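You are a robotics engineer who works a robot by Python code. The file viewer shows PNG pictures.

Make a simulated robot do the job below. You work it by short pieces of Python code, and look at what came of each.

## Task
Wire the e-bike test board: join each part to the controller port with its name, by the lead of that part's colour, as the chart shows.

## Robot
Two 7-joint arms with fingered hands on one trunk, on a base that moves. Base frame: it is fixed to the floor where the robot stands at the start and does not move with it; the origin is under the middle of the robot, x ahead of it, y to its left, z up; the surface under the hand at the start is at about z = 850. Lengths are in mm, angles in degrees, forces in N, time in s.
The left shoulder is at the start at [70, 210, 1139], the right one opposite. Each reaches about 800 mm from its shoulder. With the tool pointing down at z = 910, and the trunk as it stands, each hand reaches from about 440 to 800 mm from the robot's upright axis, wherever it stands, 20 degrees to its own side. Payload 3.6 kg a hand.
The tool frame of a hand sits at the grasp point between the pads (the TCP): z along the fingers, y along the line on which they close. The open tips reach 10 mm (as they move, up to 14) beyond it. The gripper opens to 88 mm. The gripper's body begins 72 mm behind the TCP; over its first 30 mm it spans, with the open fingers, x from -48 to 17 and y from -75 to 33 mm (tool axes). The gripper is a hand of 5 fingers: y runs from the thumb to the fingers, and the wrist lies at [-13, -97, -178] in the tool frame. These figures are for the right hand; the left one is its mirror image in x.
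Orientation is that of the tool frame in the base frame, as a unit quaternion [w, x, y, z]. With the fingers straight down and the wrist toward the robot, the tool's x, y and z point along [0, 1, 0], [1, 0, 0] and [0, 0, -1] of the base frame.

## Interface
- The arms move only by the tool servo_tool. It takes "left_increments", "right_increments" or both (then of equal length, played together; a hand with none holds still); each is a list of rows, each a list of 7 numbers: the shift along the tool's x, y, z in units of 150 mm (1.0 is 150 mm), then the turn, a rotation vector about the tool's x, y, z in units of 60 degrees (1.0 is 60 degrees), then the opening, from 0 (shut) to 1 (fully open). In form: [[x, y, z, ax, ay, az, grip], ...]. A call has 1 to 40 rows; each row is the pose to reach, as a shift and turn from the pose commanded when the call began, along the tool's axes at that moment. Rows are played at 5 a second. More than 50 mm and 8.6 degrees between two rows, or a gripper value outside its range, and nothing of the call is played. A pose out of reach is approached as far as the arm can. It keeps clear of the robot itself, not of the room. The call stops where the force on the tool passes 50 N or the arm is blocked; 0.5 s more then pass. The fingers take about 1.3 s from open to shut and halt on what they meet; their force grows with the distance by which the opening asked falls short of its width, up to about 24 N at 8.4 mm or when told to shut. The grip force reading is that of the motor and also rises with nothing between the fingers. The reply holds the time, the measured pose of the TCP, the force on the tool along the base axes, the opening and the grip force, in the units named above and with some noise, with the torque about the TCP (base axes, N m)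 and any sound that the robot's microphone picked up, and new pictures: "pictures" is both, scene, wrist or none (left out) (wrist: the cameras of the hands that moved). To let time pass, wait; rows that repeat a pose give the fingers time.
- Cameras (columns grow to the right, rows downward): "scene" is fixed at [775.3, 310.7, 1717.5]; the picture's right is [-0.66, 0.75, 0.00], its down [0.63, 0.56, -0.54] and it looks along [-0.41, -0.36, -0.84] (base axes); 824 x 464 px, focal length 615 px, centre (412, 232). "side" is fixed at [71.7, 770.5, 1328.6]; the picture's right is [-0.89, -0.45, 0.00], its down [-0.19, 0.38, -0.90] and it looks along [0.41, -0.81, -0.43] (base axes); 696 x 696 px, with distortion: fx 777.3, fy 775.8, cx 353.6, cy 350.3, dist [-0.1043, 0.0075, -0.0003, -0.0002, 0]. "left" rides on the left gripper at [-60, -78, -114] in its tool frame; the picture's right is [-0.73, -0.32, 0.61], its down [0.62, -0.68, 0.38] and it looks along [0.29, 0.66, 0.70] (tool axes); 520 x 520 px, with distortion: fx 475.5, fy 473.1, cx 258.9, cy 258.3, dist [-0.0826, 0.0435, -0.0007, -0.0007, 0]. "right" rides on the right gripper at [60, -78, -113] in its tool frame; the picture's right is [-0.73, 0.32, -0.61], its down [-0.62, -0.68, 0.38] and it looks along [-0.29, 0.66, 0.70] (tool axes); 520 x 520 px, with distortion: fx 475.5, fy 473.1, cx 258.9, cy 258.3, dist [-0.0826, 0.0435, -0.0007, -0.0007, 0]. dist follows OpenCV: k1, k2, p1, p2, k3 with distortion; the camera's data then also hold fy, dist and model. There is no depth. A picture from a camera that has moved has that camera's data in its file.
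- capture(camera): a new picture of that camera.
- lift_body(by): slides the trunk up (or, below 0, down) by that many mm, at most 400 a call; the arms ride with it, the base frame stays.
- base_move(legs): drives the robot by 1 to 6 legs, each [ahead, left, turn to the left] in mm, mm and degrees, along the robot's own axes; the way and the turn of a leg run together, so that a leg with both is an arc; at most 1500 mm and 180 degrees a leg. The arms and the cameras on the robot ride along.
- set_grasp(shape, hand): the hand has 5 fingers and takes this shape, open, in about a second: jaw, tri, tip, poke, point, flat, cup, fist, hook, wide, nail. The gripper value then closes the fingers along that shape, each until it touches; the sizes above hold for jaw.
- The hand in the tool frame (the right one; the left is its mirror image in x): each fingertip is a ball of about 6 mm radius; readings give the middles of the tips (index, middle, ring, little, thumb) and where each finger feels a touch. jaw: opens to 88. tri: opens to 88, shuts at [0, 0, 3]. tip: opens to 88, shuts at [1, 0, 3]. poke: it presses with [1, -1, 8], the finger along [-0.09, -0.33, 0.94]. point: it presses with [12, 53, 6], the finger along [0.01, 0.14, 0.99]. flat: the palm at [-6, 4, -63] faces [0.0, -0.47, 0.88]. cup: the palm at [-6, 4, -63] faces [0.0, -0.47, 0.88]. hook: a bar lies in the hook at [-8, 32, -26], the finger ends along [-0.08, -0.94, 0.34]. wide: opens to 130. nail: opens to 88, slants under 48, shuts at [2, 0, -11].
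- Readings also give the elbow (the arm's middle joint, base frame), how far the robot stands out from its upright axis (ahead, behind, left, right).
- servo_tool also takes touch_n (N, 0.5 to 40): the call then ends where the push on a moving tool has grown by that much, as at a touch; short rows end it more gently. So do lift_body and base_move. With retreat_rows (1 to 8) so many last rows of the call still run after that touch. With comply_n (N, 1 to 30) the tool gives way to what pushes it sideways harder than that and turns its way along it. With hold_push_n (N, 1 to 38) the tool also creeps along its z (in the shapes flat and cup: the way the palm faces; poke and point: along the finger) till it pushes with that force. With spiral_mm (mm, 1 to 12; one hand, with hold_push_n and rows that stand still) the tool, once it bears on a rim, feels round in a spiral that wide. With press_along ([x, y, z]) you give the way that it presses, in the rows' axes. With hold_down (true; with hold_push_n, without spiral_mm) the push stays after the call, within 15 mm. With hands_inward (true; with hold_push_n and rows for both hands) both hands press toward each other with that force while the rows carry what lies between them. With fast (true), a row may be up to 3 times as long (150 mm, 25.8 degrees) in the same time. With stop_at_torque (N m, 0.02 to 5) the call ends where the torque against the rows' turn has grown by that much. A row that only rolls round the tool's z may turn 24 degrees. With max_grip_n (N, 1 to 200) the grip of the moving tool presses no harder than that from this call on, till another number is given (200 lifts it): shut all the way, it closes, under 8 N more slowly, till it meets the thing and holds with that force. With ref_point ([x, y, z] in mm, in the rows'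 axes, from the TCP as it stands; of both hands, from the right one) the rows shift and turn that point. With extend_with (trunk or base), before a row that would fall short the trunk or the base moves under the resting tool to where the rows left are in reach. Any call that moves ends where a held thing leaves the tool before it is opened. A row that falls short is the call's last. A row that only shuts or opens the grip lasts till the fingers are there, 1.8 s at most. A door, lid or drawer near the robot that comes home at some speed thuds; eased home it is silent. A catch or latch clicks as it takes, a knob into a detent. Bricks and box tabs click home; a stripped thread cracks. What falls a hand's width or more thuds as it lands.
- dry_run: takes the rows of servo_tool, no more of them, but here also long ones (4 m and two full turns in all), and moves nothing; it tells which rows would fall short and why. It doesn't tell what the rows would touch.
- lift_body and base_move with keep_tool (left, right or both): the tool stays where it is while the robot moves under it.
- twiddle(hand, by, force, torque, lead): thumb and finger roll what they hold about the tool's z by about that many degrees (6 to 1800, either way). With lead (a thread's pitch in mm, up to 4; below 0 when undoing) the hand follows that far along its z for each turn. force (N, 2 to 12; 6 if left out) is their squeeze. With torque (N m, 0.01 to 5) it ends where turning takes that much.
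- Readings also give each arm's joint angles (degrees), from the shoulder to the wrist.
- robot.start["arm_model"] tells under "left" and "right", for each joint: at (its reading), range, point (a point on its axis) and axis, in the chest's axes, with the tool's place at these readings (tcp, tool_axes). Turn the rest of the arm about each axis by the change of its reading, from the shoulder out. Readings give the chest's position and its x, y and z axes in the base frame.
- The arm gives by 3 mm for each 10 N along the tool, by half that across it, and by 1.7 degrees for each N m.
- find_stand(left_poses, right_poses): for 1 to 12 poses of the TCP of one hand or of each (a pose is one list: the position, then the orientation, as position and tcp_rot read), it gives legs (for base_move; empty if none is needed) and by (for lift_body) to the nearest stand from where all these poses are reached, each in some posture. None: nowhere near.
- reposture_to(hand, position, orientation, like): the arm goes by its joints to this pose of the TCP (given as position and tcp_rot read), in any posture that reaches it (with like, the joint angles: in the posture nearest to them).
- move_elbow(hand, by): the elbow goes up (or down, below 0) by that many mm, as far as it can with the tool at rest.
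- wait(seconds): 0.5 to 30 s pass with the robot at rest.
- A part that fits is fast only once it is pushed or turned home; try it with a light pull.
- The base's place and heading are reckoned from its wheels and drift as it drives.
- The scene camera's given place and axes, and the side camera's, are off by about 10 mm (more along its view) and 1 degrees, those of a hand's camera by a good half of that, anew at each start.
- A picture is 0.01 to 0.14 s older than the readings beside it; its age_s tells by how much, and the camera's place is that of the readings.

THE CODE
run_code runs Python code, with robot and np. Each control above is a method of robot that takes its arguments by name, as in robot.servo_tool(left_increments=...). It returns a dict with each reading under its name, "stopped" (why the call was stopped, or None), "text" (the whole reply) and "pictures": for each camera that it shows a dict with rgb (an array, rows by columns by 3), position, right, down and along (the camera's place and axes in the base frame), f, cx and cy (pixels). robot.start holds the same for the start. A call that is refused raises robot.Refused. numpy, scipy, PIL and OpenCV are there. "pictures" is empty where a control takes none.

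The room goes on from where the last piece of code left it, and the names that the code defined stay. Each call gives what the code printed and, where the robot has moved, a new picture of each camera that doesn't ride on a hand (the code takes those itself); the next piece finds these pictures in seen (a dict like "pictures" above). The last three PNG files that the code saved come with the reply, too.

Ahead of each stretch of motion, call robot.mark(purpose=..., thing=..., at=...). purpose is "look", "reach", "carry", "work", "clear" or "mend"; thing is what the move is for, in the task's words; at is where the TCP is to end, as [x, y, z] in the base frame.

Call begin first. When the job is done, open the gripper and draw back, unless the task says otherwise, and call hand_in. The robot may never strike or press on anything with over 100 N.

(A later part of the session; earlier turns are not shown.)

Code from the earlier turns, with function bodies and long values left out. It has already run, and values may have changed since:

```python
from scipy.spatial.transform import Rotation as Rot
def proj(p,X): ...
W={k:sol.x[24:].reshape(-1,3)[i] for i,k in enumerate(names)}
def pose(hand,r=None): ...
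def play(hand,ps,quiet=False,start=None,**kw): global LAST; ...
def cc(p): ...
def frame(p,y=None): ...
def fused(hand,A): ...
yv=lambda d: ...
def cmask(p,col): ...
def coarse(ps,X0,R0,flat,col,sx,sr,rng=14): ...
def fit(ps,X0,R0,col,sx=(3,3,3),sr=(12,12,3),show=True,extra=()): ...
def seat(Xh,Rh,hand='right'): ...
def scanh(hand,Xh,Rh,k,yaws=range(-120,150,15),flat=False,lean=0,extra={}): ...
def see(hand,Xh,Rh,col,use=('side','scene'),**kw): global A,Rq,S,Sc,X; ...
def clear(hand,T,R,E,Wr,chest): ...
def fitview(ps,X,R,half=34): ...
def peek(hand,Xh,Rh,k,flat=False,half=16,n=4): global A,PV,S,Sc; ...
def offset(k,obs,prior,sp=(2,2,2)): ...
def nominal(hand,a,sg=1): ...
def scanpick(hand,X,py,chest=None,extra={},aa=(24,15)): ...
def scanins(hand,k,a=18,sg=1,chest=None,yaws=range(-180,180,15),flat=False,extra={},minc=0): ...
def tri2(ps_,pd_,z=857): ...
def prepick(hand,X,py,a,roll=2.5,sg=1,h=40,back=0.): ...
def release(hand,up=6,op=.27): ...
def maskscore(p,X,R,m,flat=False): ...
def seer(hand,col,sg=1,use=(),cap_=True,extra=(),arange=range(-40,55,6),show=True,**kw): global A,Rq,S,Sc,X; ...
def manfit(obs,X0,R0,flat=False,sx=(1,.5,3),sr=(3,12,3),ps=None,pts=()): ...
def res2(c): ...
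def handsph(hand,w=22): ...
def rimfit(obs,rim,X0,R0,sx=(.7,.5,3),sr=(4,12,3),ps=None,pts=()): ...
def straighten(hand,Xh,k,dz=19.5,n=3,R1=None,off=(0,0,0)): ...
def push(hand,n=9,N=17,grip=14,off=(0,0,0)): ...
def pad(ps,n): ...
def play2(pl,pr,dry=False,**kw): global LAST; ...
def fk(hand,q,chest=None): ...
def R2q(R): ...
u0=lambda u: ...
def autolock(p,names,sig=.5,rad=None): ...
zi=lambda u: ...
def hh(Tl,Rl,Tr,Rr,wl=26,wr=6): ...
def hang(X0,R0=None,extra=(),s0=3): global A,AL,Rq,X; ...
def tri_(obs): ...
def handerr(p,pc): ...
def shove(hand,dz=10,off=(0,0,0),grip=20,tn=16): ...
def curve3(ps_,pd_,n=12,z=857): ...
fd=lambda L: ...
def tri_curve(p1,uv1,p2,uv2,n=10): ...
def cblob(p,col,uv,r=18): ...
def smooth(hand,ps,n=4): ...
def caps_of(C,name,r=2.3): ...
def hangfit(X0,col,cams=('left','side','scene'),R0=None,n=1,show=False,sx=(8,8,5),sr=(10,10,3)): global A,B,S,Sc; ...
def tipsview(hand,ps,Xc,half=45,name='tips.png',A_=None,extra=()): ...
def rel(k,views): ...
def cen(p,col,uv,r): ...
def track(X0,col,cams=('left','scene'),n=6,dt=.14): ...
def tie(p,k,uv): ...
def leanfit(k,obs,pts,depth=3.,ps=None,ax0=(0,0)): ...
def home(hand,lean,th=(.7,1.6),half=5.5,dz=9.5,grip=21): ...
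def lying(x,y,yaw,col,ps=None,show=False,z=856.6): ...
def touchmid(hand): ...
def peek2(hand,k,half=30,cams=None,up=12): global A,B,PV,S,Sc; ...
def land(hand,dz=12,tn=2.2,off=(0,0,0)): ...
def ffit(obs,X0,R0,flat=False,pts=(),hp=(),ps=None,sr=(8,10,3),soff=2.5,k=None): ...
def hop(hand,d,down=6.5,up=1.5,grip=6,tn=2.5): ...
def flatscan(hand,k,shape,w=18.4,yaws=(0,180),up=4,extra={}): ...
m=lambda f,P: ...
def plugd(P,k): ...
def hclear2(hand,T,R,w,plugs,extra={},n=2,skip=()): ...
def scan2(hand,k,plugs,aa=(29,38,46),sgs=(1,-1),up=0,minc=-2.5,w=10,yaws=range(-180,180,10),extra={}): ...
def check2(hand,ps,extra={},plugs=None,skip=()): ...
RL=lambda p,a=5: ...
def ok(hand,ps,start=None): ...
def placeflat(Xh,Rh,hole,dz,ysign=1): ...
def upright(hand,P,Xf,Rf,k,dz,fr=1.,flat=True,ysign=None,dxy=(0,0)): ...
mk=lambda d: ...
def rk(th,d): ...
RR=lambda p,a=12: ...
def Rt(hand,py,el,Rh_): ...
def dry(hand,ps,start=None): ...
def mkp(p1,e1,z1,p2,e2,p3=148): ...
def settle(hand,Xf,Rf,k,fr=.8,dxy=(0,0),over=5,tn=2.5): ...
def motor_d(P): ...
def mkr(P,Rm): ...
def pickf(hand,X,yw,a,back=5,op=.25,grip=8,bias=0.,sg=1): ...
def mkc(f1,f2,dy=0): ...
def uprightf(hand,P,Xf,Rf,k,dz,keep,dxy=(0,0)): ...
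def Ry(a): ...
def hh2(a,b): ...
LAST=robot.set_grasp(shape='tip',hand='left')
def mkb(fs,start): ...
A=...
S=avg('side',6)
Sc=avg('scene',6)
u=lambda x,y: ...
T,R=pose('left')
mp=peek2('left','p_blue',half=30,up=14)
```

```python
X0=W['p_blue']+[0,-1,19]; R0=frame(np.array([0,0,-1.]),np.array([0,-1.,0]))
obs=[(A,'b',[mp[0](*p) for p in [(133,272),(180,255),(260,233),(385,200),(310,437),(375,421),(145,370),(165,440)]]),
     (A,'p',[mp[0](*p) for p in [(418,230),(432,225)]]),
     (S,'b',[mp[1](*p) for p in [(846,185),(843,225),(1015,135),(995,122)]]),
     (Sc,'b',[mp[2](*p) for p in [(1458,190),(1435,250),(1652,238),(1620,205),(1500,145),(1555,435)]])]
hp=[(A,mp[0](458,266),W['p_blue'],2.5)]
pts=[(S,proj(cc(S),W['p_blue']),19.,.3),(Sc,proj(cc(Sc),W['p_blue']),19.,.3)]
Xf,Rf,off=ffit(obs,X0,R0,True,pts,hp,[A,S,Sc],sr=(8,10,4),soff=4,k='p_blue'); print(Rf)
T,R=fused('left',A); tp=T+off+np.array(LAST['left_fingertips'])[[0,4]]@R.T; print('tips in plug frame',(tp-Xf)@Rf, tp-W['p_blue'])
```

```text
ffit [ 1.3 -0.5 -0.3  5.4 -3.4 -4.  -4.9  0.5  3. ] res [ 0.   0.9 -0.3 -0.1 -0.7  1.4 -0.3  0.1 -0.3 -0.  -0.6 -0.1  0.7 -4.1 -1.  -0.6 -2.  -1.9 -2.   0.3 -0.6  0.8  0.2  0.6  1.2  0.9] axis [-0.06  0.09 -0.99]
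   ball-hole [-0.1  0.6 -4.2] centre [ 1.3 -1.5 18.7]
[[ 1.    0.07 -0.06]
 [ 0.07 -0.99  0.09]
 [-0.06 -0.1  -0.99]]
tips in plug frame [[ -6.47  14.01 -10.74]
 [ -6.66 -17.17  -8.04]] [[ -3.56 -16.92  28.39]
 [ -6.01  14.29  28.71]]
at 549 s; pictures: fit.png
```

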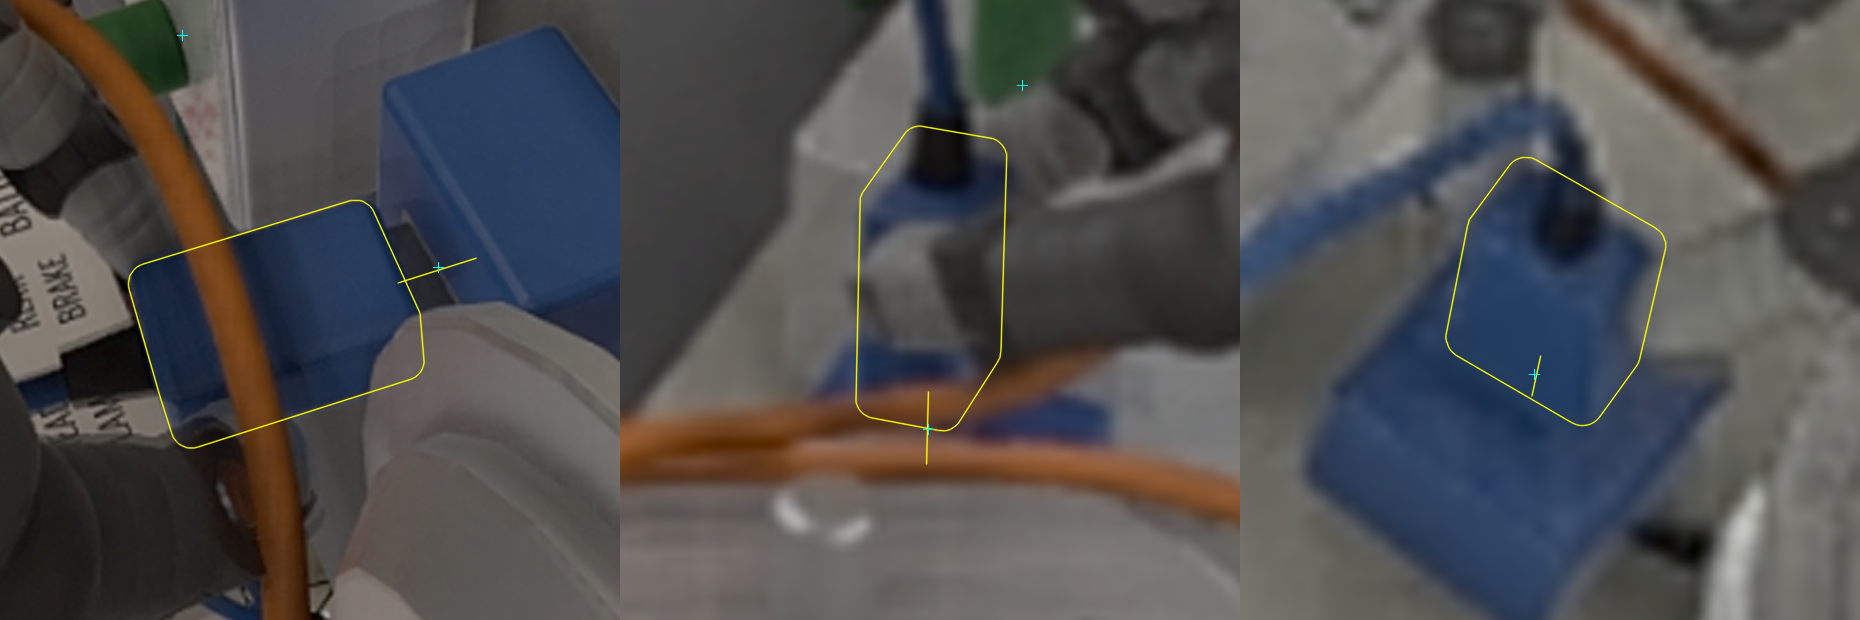

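```python
T,R=pose('left')
r=play('left',[(T+[1,1.2,-.3],R,.24),(T+[1.5,2,-.8],R,.24),(T+[1.5,2,-.8],R,0),(T+[.3,2.3,-.8],R,0)],max_grip_n=14); print(LAST['left_fingertips'])
mp=peek2('left','p_blue',half=30,up=14)
```

```text
t 550.5 left pos [283.0, 188.2, 912.9] F [0.5, -1.3, 1.7] M [-0.05, 0.01, 0.03] w 11.8 gf 14.1 q [37.2, 63.5, -121.1, 114.0, 98.7, 44.7, -121.8] chest 1386.0 stopped None
   > left_touch: [[-1.4, 12.4, 2.5], -, -, -, [-0.6, -4.2, 2.3]]
   > left joints allow a turn about the tool's z of: [30.0, -260.0]
[[-1.3, 15.3, 3.7], [7.1, -3.4, -42.8], [20.8, -5.8, -48.2], [30.1, -7.4, -52.9], [-0.5, -9.5, 3.2]]
left p_blue [446. 260.] side c_green [1031.   36.] side p_blue [923. 431.] scene p_blue [1517.  381.]
at 551 s; pictures: scene, side, peek.png
```

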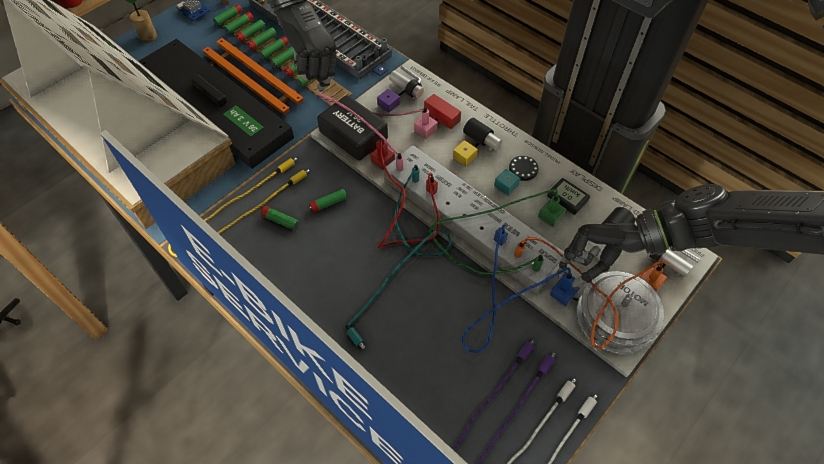

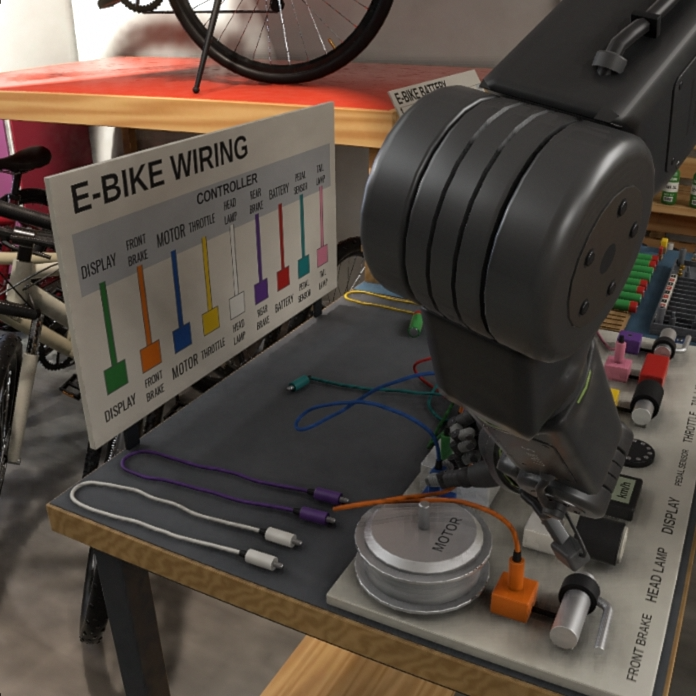

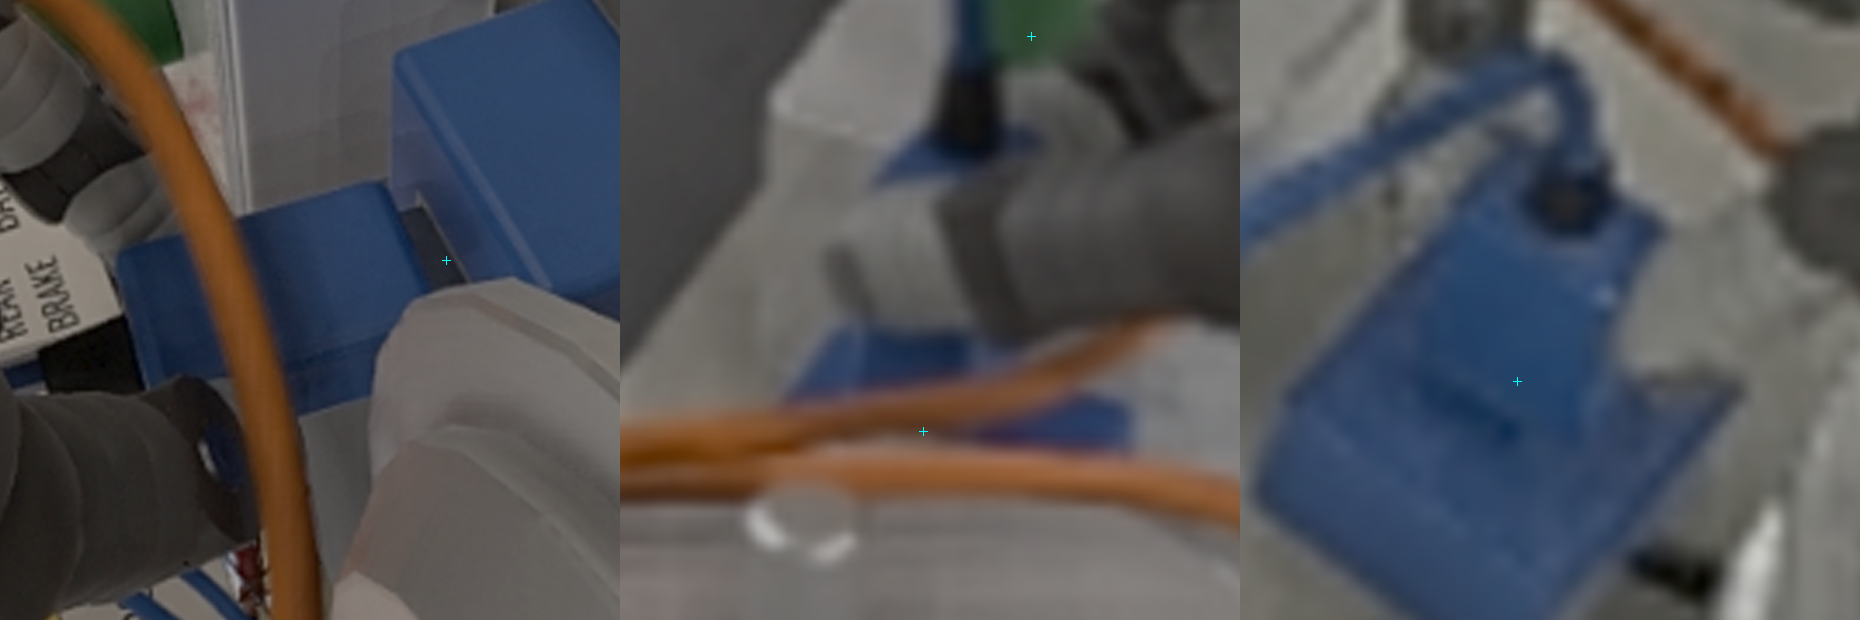

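```python
X0=W['p_blue']+[0,-1,19]
obs=[(A,'b',[mp[0](*p) for p in [(122,255),(165,239),(250,214),(372,183),(305,414),(365,400),(125,310),(143,380)]]),
     (A,'p',[mp[0](*p) for p in [(402,212),(416,207)]]),
     (S,'b',[mp[1](*p) for p in [(875,180),(1035,140),(860,350)]]),
     (Sc,'b',[mp[2](*p) for p in [(1462,190),(1435,270),(1665,228),(1625,195),(1505,148),(1555,430)]])]
hp=[(A,mp[0](446,248),W['p_blue'],2.5)]
pts=[(S,proj(cc(S),W['p_blue']),19.,.5),(Sc,proj(cc(Sc),W['p_blue']),19.,.5),(S,mp[1](968,112),-18.,.4),(Sc,mp[2](1568,202),-17.,.4)]
Xf,Rf,off=ffit(obs,X0,R0,True,pts,hp,[A,S,Sc],sr=(8,10,3),soff=4,k='p_blue'); print(Rf)
# cube edges in the hand picture against true verticals
q=dict(A); q['position']=np.array(A['position'])+off; q=cc(q)
def ang(P): 
    a,b=proj(q,P),proj(q,P+[0,0,-20]); return np.degrees(np.arctan2(*(b-a)[::-1]))
print('vertical at plug edge',ang(W['p_blue']+[-5.9,-9.2,25]),'seen',np.degrees(np.arctan2(183-255,372-122)),'cube far edge',ang(W['p_blue']+[-15,-15,0]),'seen',np.degrees(np.arctan2(0-48,555-400)))
```

```text
ffit [-0.5 -0.6 -2.   3.1  0.  -3.4 -6.3  2.6  1.2] res [-0.2  0.1 -0.1 -0.9 -0.9  1.5 -1.2  0.8  0.3  0.6 -0.7 -0.1 -1.3 -0.4 -0.4 -2.4 -1.9 -1.6 -0.4  1.3  3.  -0.7  0.3 -3.   0.1  1.6 -2.5 -0.4  2.6] axis [-0.    0.05 -1.  ]
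   ball-hole [-0.6 -0.3 -6.1] centre [-0.5 -1.6 17. ]
[[ 1.    0.06 -0.  ]
 [ 0.06 -1.    0.05]
 [ 0.   -0.05 -1.  ]]
vertical at plug edge -19.38614091299838 seen -16.06640053519666 cube far edge -18.81481888952764 seen -17.206572588041453
at 551 s; pictures: fit.png
```

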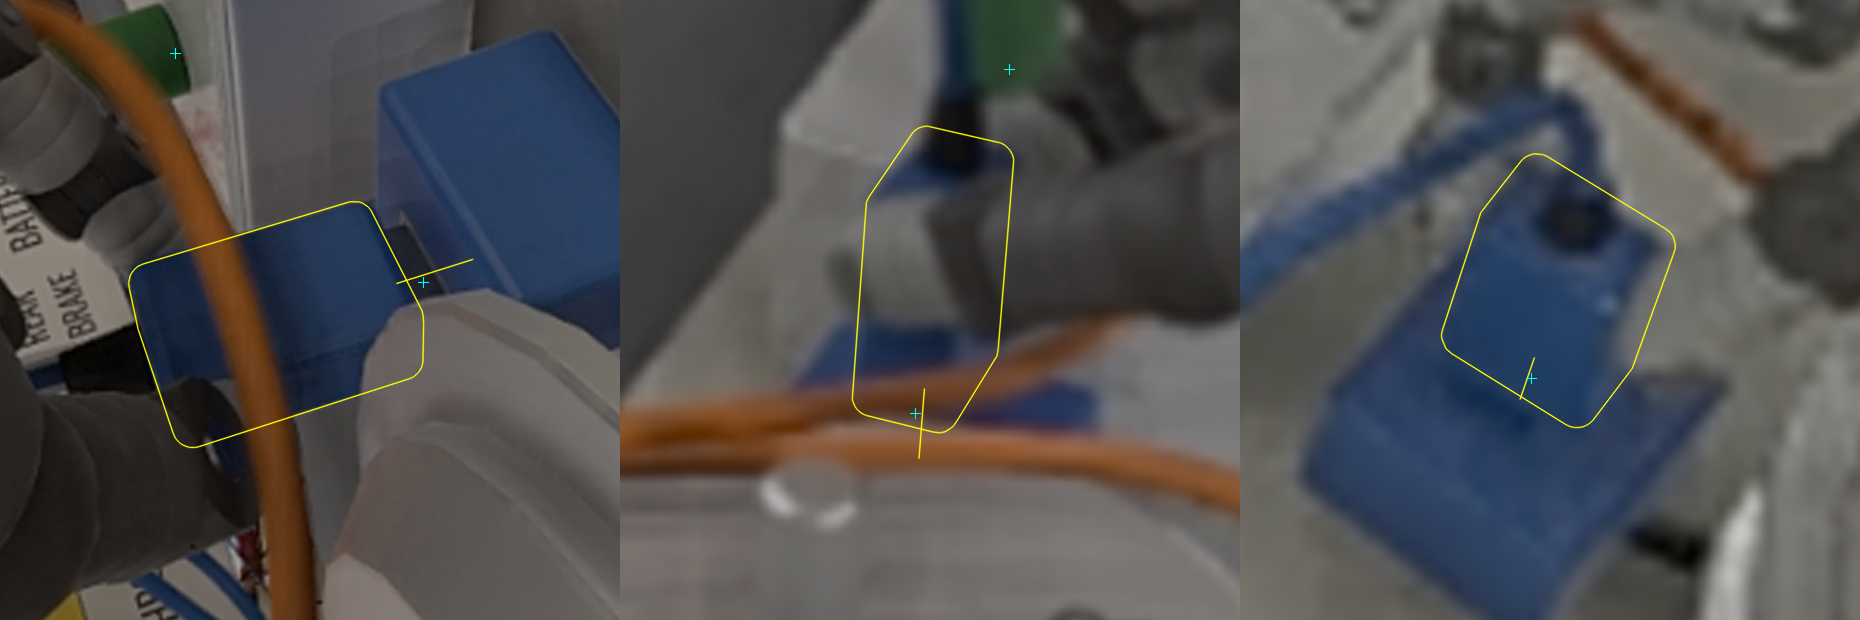

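```python
T,R=pose('left'); rx=lambda d:Rot.from_rotvec([np.radians(d),0,0]).as_matrix()@R
robot.mark(purpose='work',thing='press blue plug into the MOTOR socket',at=[float(v) for v in T+[0,1,-8]])
r=play('left',[(T+[0,.8,-1.8],rx(-1),0),(T+[0,1.3,-6.5],rx(-3),0),(T+[0,1.8,-12],rx(-4.5),0)],max_grip_n=22,touch_n=20); print(LAST['left_fingertips'])
mp=peek2('left','p_blue',half=30,up=14)
```

```text
t 552.3 left pos [281.3, 188.7, 903.9] F [-0.8, -0.5, 14.9] M [-0.11, -0.05, 0.12] w 9.5 gf 22.3 q [36.2, 62.0, -121.5, 109.2, 90.0, 47.1, -110.3] chest 1386.3 stopped None
   > left_touch: [[0.7, 13.9, 4.1], -, -, -, [6.5, -2.8, 0.5]]
   > left joints allow a turn about the tool's z of: [40.0, -250.0]
[[0.4, 15.6, 3.5], [6.9, -1.5, -49.4], [20.5, -4.4, -54.6], [31.1, -5.0, -59.1], [7.0, -5.9, 2.0]]
left p_blue [451. 270.] side c_green [1031.   36.] side p_blue [923. 431.] scene p_blue [1517.  381.]
at 552 s; pictures: scene, side, peek.png
```

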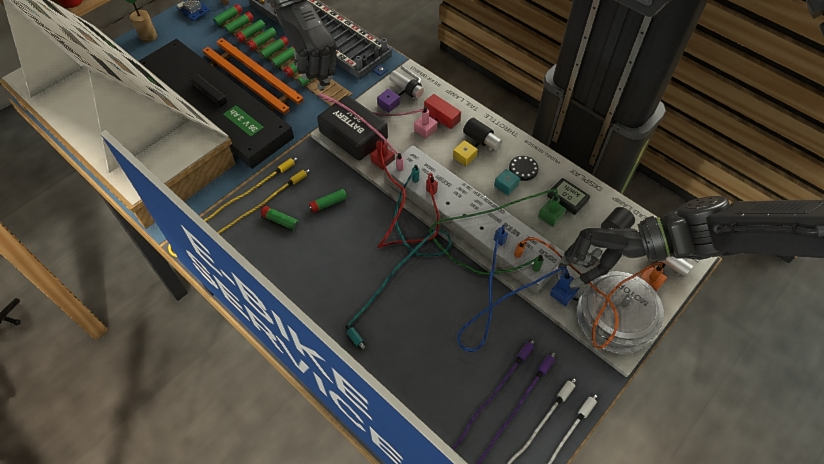

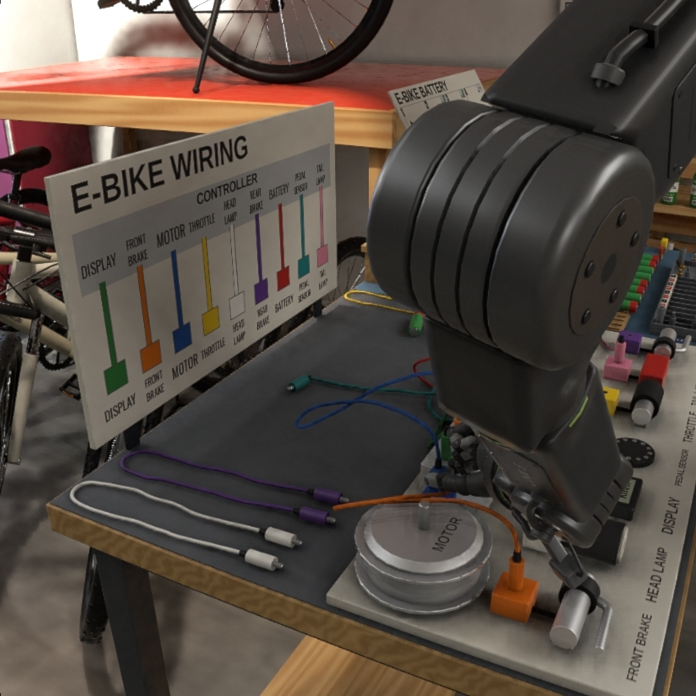

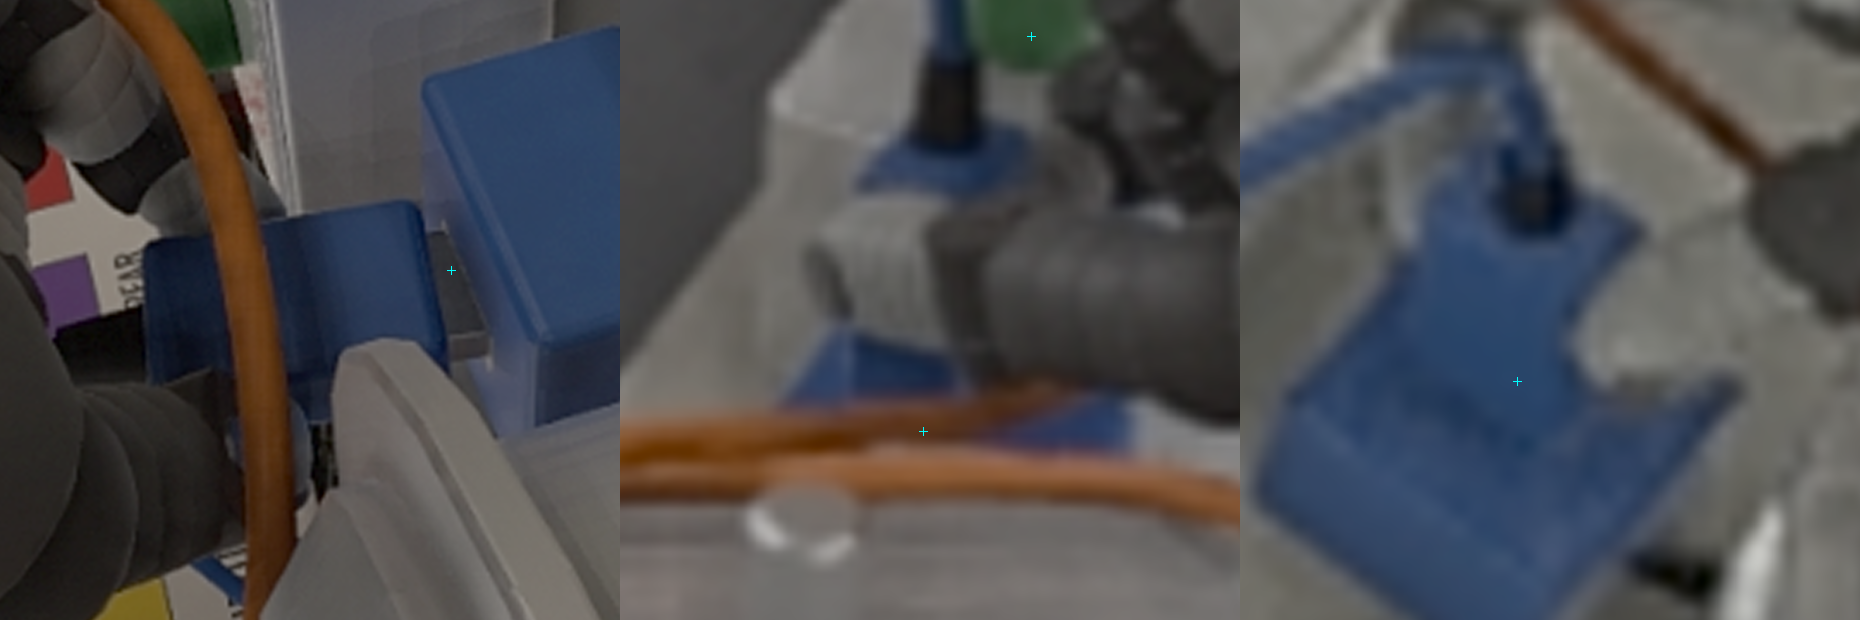

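```python
T,R=pose('left')
r=play('left',[(T+[0,2,0],R,0),(T+[0,3.8,-1.5],R,0),(T+[0,4.8,-4],R,0)],max_grip_n=23,touch_n=9); print(LAST['left_fingertips'])
mp=peek2('left','p_blue',half=30,up=14)
```

```text
t 553.3 left pos [282.4, 191.8, 901.4] F [-1.7, -6.5, 17.6] M [-0.19, -0.05, 0.09] w 10.1 gf 23.2 q [36.0, 61.9, -121.6, 108.1, 88.5, 47.4, -108.5] chest 1386.5 stopped None
   > left_touch: [[1.4, 16.4, 3.8], -, -, -, [8.0, -0.4, -0.4]]
   > left joints allow a turn about the tool's z of: [40.0, -250.0]
[[1.3, 17.9, 4.2], [6.9, -1.5, -49.4], [20.5, -4.4, -54.6], [31.1, -5.0, -59.1], [8.8, -3.4, 0.1]]
left p_blue [451. 270.] side c_green [1031.   36.] side p_blue [923. 431.] scene p_blue [1517.  381.]
at 553 s; pictures: scene, side, peek.png
```

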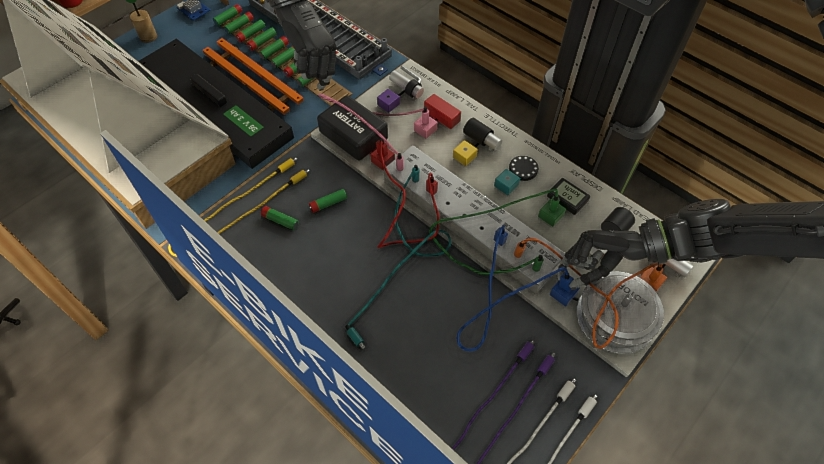

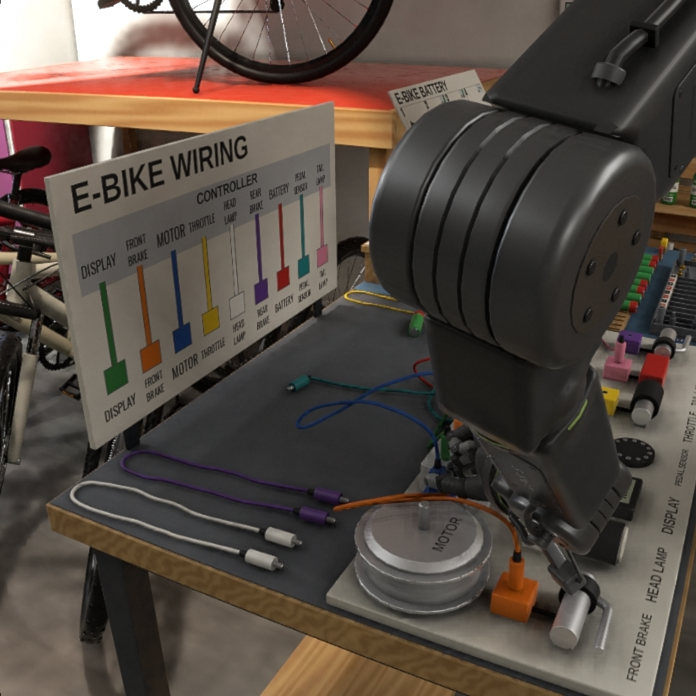

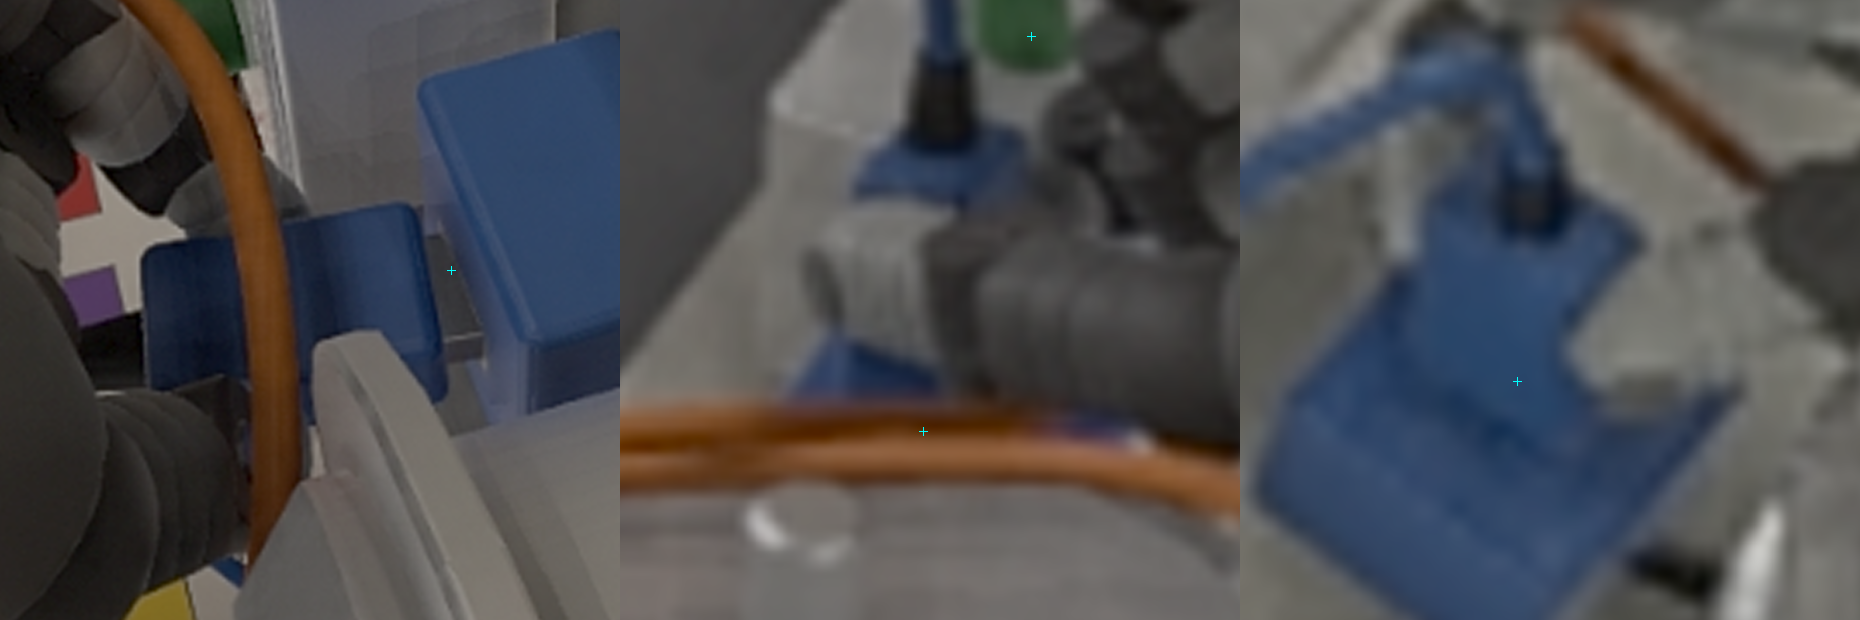

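```python
T,R=pose('left'); rx=lambda d:Rot.from_rotvec([np.radians(d),0,0]).as_matrix()@R
robot.mark(purpose='mend',thing='blue plug in the MOTOR socket',at=[285,187,922])
r=play('left',[(T+[0,-4,3],R,0),(T+[0,-7,7],R,.1),(T+[0,-8,9],R,.24),(T+[.5,-8.4,14],R,.24),(T+[1.5,-8.6,21],rx(-2),.24),(T+[2,-8.6,26.5],rx(-4),.24)],max_grip_n=12); print(LAST['left_fingertips'])
mp=peek2('left','p_blue',half=34,up=24)
```

```text
t 555.1 left pos [284.3, 188.1, 922.7] F [0.2, -0.3, 1.6] M [0.0, -0.01, 0.03] w 20.6 gf 9.0 q [37.4, 64.7, -121.2, 111.9, 86.2, 45.8, -105.6] chest 1386.2 stopped None
   > left_touch: [[-0.4, 4.5, 1.4], -, -, -, [-4.7, -8.4, 3.3]]
   > left joints allow a turn about the tool's z of: [40.0, -240.0]
[[-0.7, 10.6, 0.2], [7.5, -3.0, -42.4], [20.5, -5.9, -47.4], [29.8, -7.8, -53.4], [-0.6, -11.5, 1.3]]
left c_green [305.   9.] left p_blue [528. 261.] side c_green [1015.  146.] side p_blue [920. 494.] scene p_blue [1500.  418.]
at 555 s; pictures: scene, side, peek.png
```

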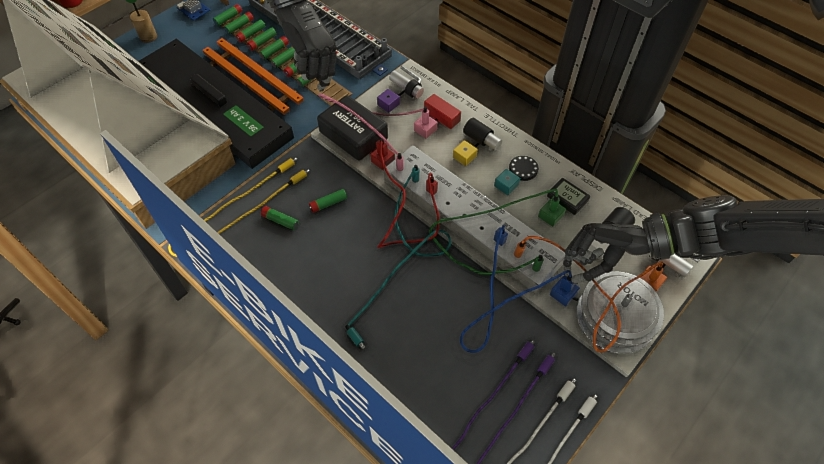

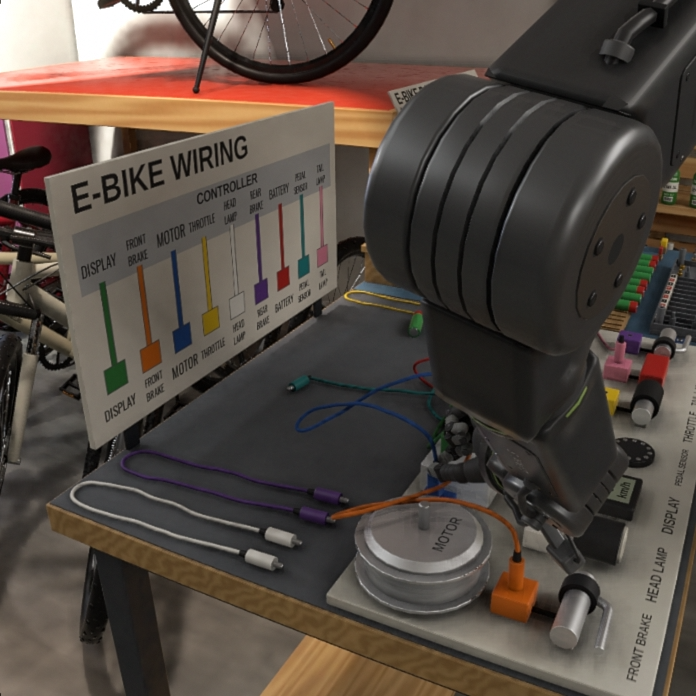

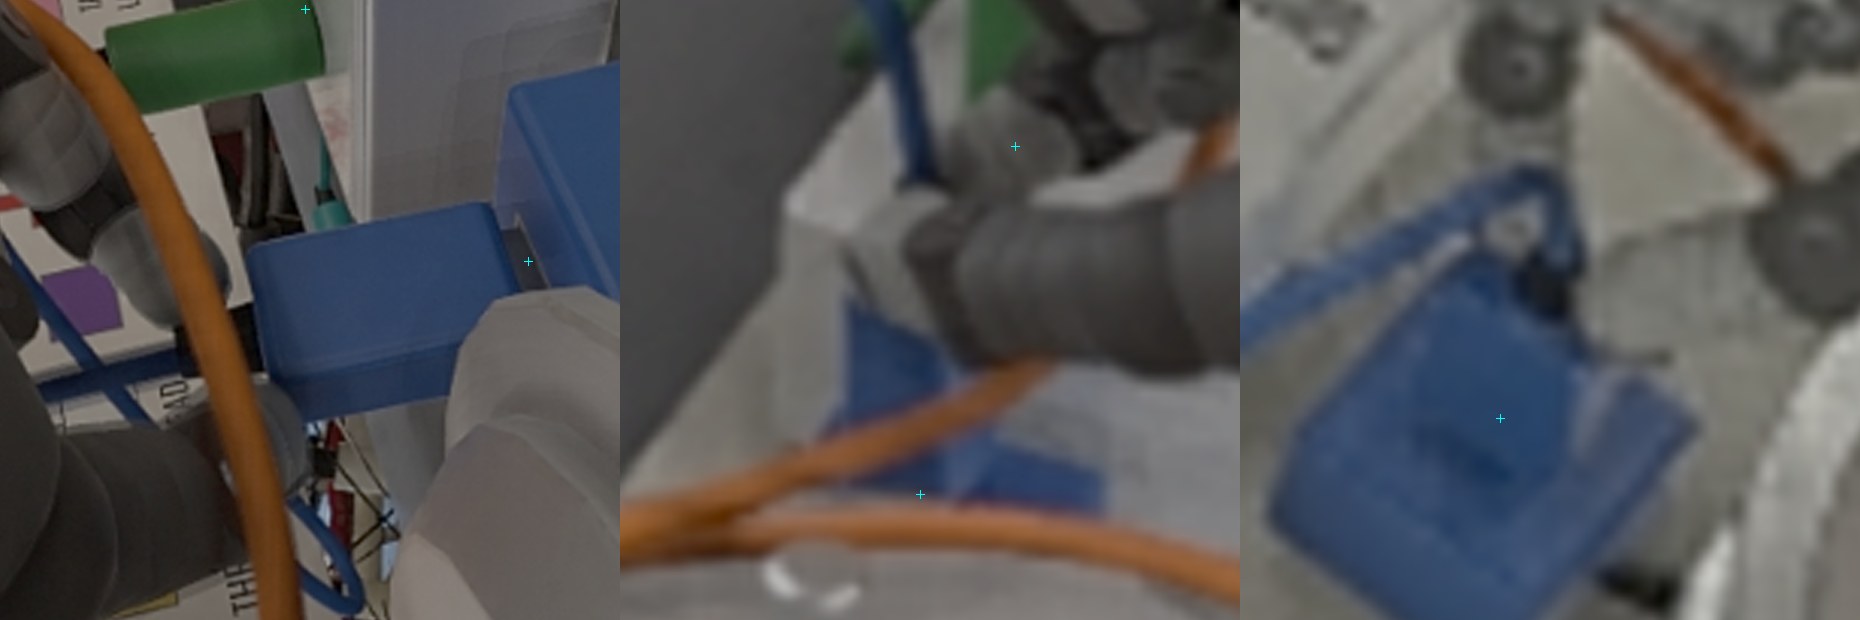

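```python
T,R=pose('left')
r=play('left',[(T+[0,-.5,1.2],R,.1),(T+[0,-1,1.2],R,0),(T+[0,-1,-1],R,0)],max_grip_n=14); print(LAST['left_fingertips'])
mp=peek2('left','p_blue',half=34,up=24)
```

```text
t 556.5 left pos [283.5, 186.4, 922.3] F [-0.8, 0.5, 3.1] M [0.01, -0.02, 0.01] w 11.3 gf 12.8 q [39.1, 64.3, -123.4, 112.2, 87.0, 46.7, -106.1] chest 1383.1 stopped None
   > left_touch: [[0.4, 2.8, 2.3], -, -, -, [-0.9, -8.0, 6.6]]
   > left joints allow a turn about the tool's z of: [40.0, -240.0]
[[-1.3, 6.8, 2.0], [6.8, -1.9, -49.2], [21.1, -4.0, -54.7], [31.0, -5.0, -58.8], [1.6, -7.7, 0.5]]
left c_green [304.   3.] left p_blue [528. 259.] side c_green [1015.  146.] side p_blue [920. 494.] scene p_blue [1500.  418.]
at 557 s; pictures: scene, side, peek.png
```

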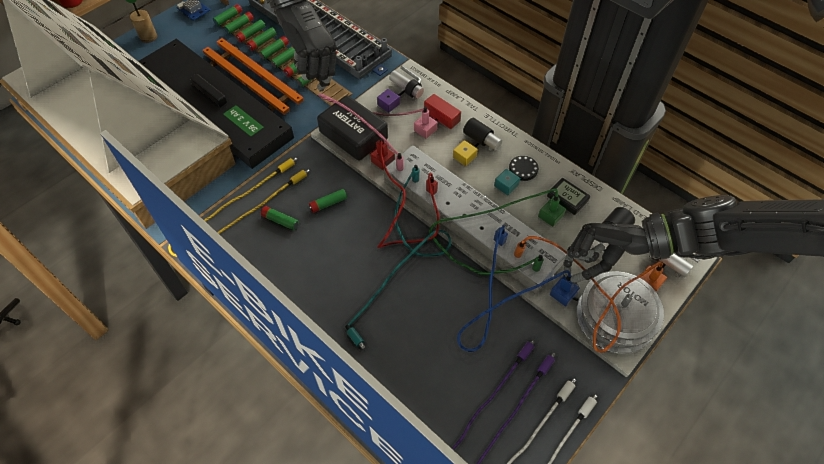

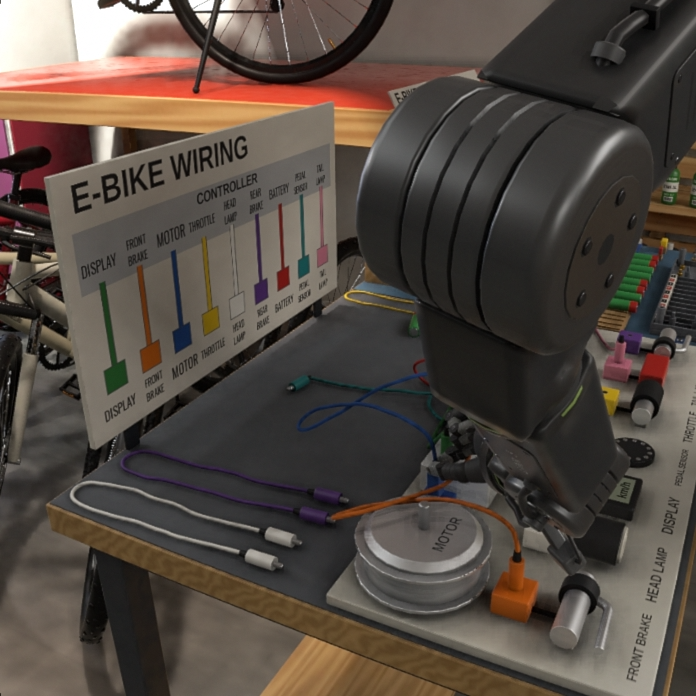

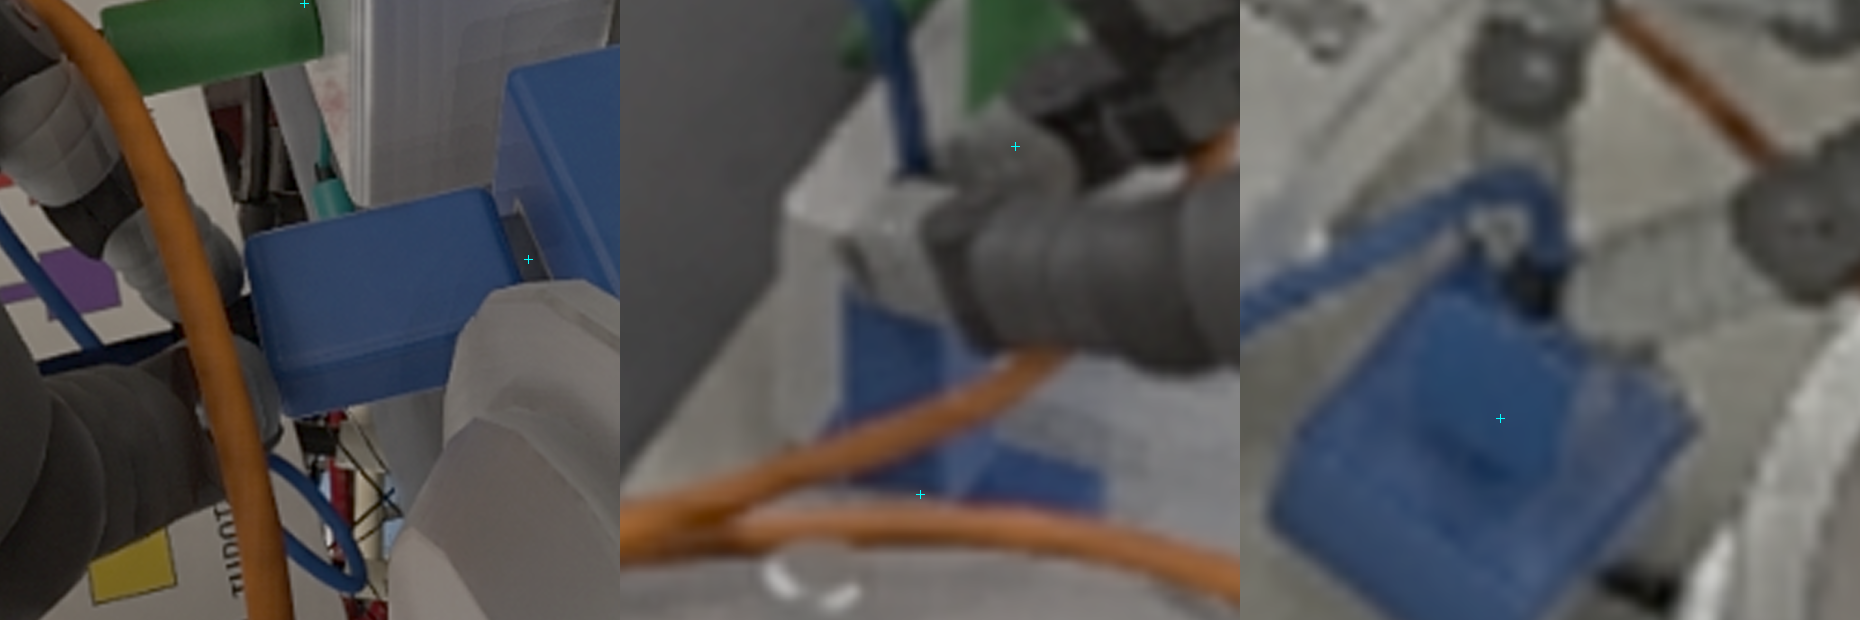

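```python
T,R=pose('left')
robot.mark(purpose='work',thing='press blue plug into the MOTOR socket',at=[float(v) for v in T+[0,1,-8]])
r=play('left',[(T+[0,.3,-2.5],R,0),(T+[0,.9,-7],R,0),(T+[0,1.5,-12],R,0)],max_grip_n=16,touch_n=21); print(LAST['left_fingertips'])
mp=peek2('left','p_blue',half=34,up=24)
```

```text
t 558.1 left pos [281.9, 186.1, 920.1] F [-1.0, -1.1, 1.6] M [0.02, 0.02, -0.01] w 5.7 gf 9.1 q [38.3, 63.8, -123.0, 111.6, 86.3, 47.3, -105.8] chest 1382.8 stopped stopped in row 3 (left hand): the force on the tool changed by as much as was asked; the commanded pose now lies on the row's line, as far along as the tool got
   > left_touch: [[-1.5, 7.0, 6.9], -, -, -, [-0.3, -6.3, 7.1]]
   > left joints allow a turn about the tool's z of: [40.0, -240.0]
   > stopped in row 3 (left hand): the force on the tool changed by as much as was asked; the commanded pose now lies on the row's line, as far along as the tool got
[[-0.5, 8.5, 2.9], [7.7, -3.0, -44.1], [21.3, -5.4, -51.8], [29.6, -5.4, -56.9], [3.4, -6.4, 0.9]]
left c_green [311.   2.] left p_blue [529. 260.] side c_green [1015.  146.] side p_blue [920. 494.] scene p_blue [1500.  418.]
at 559 s; pictures: scene, side, peek.png
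```

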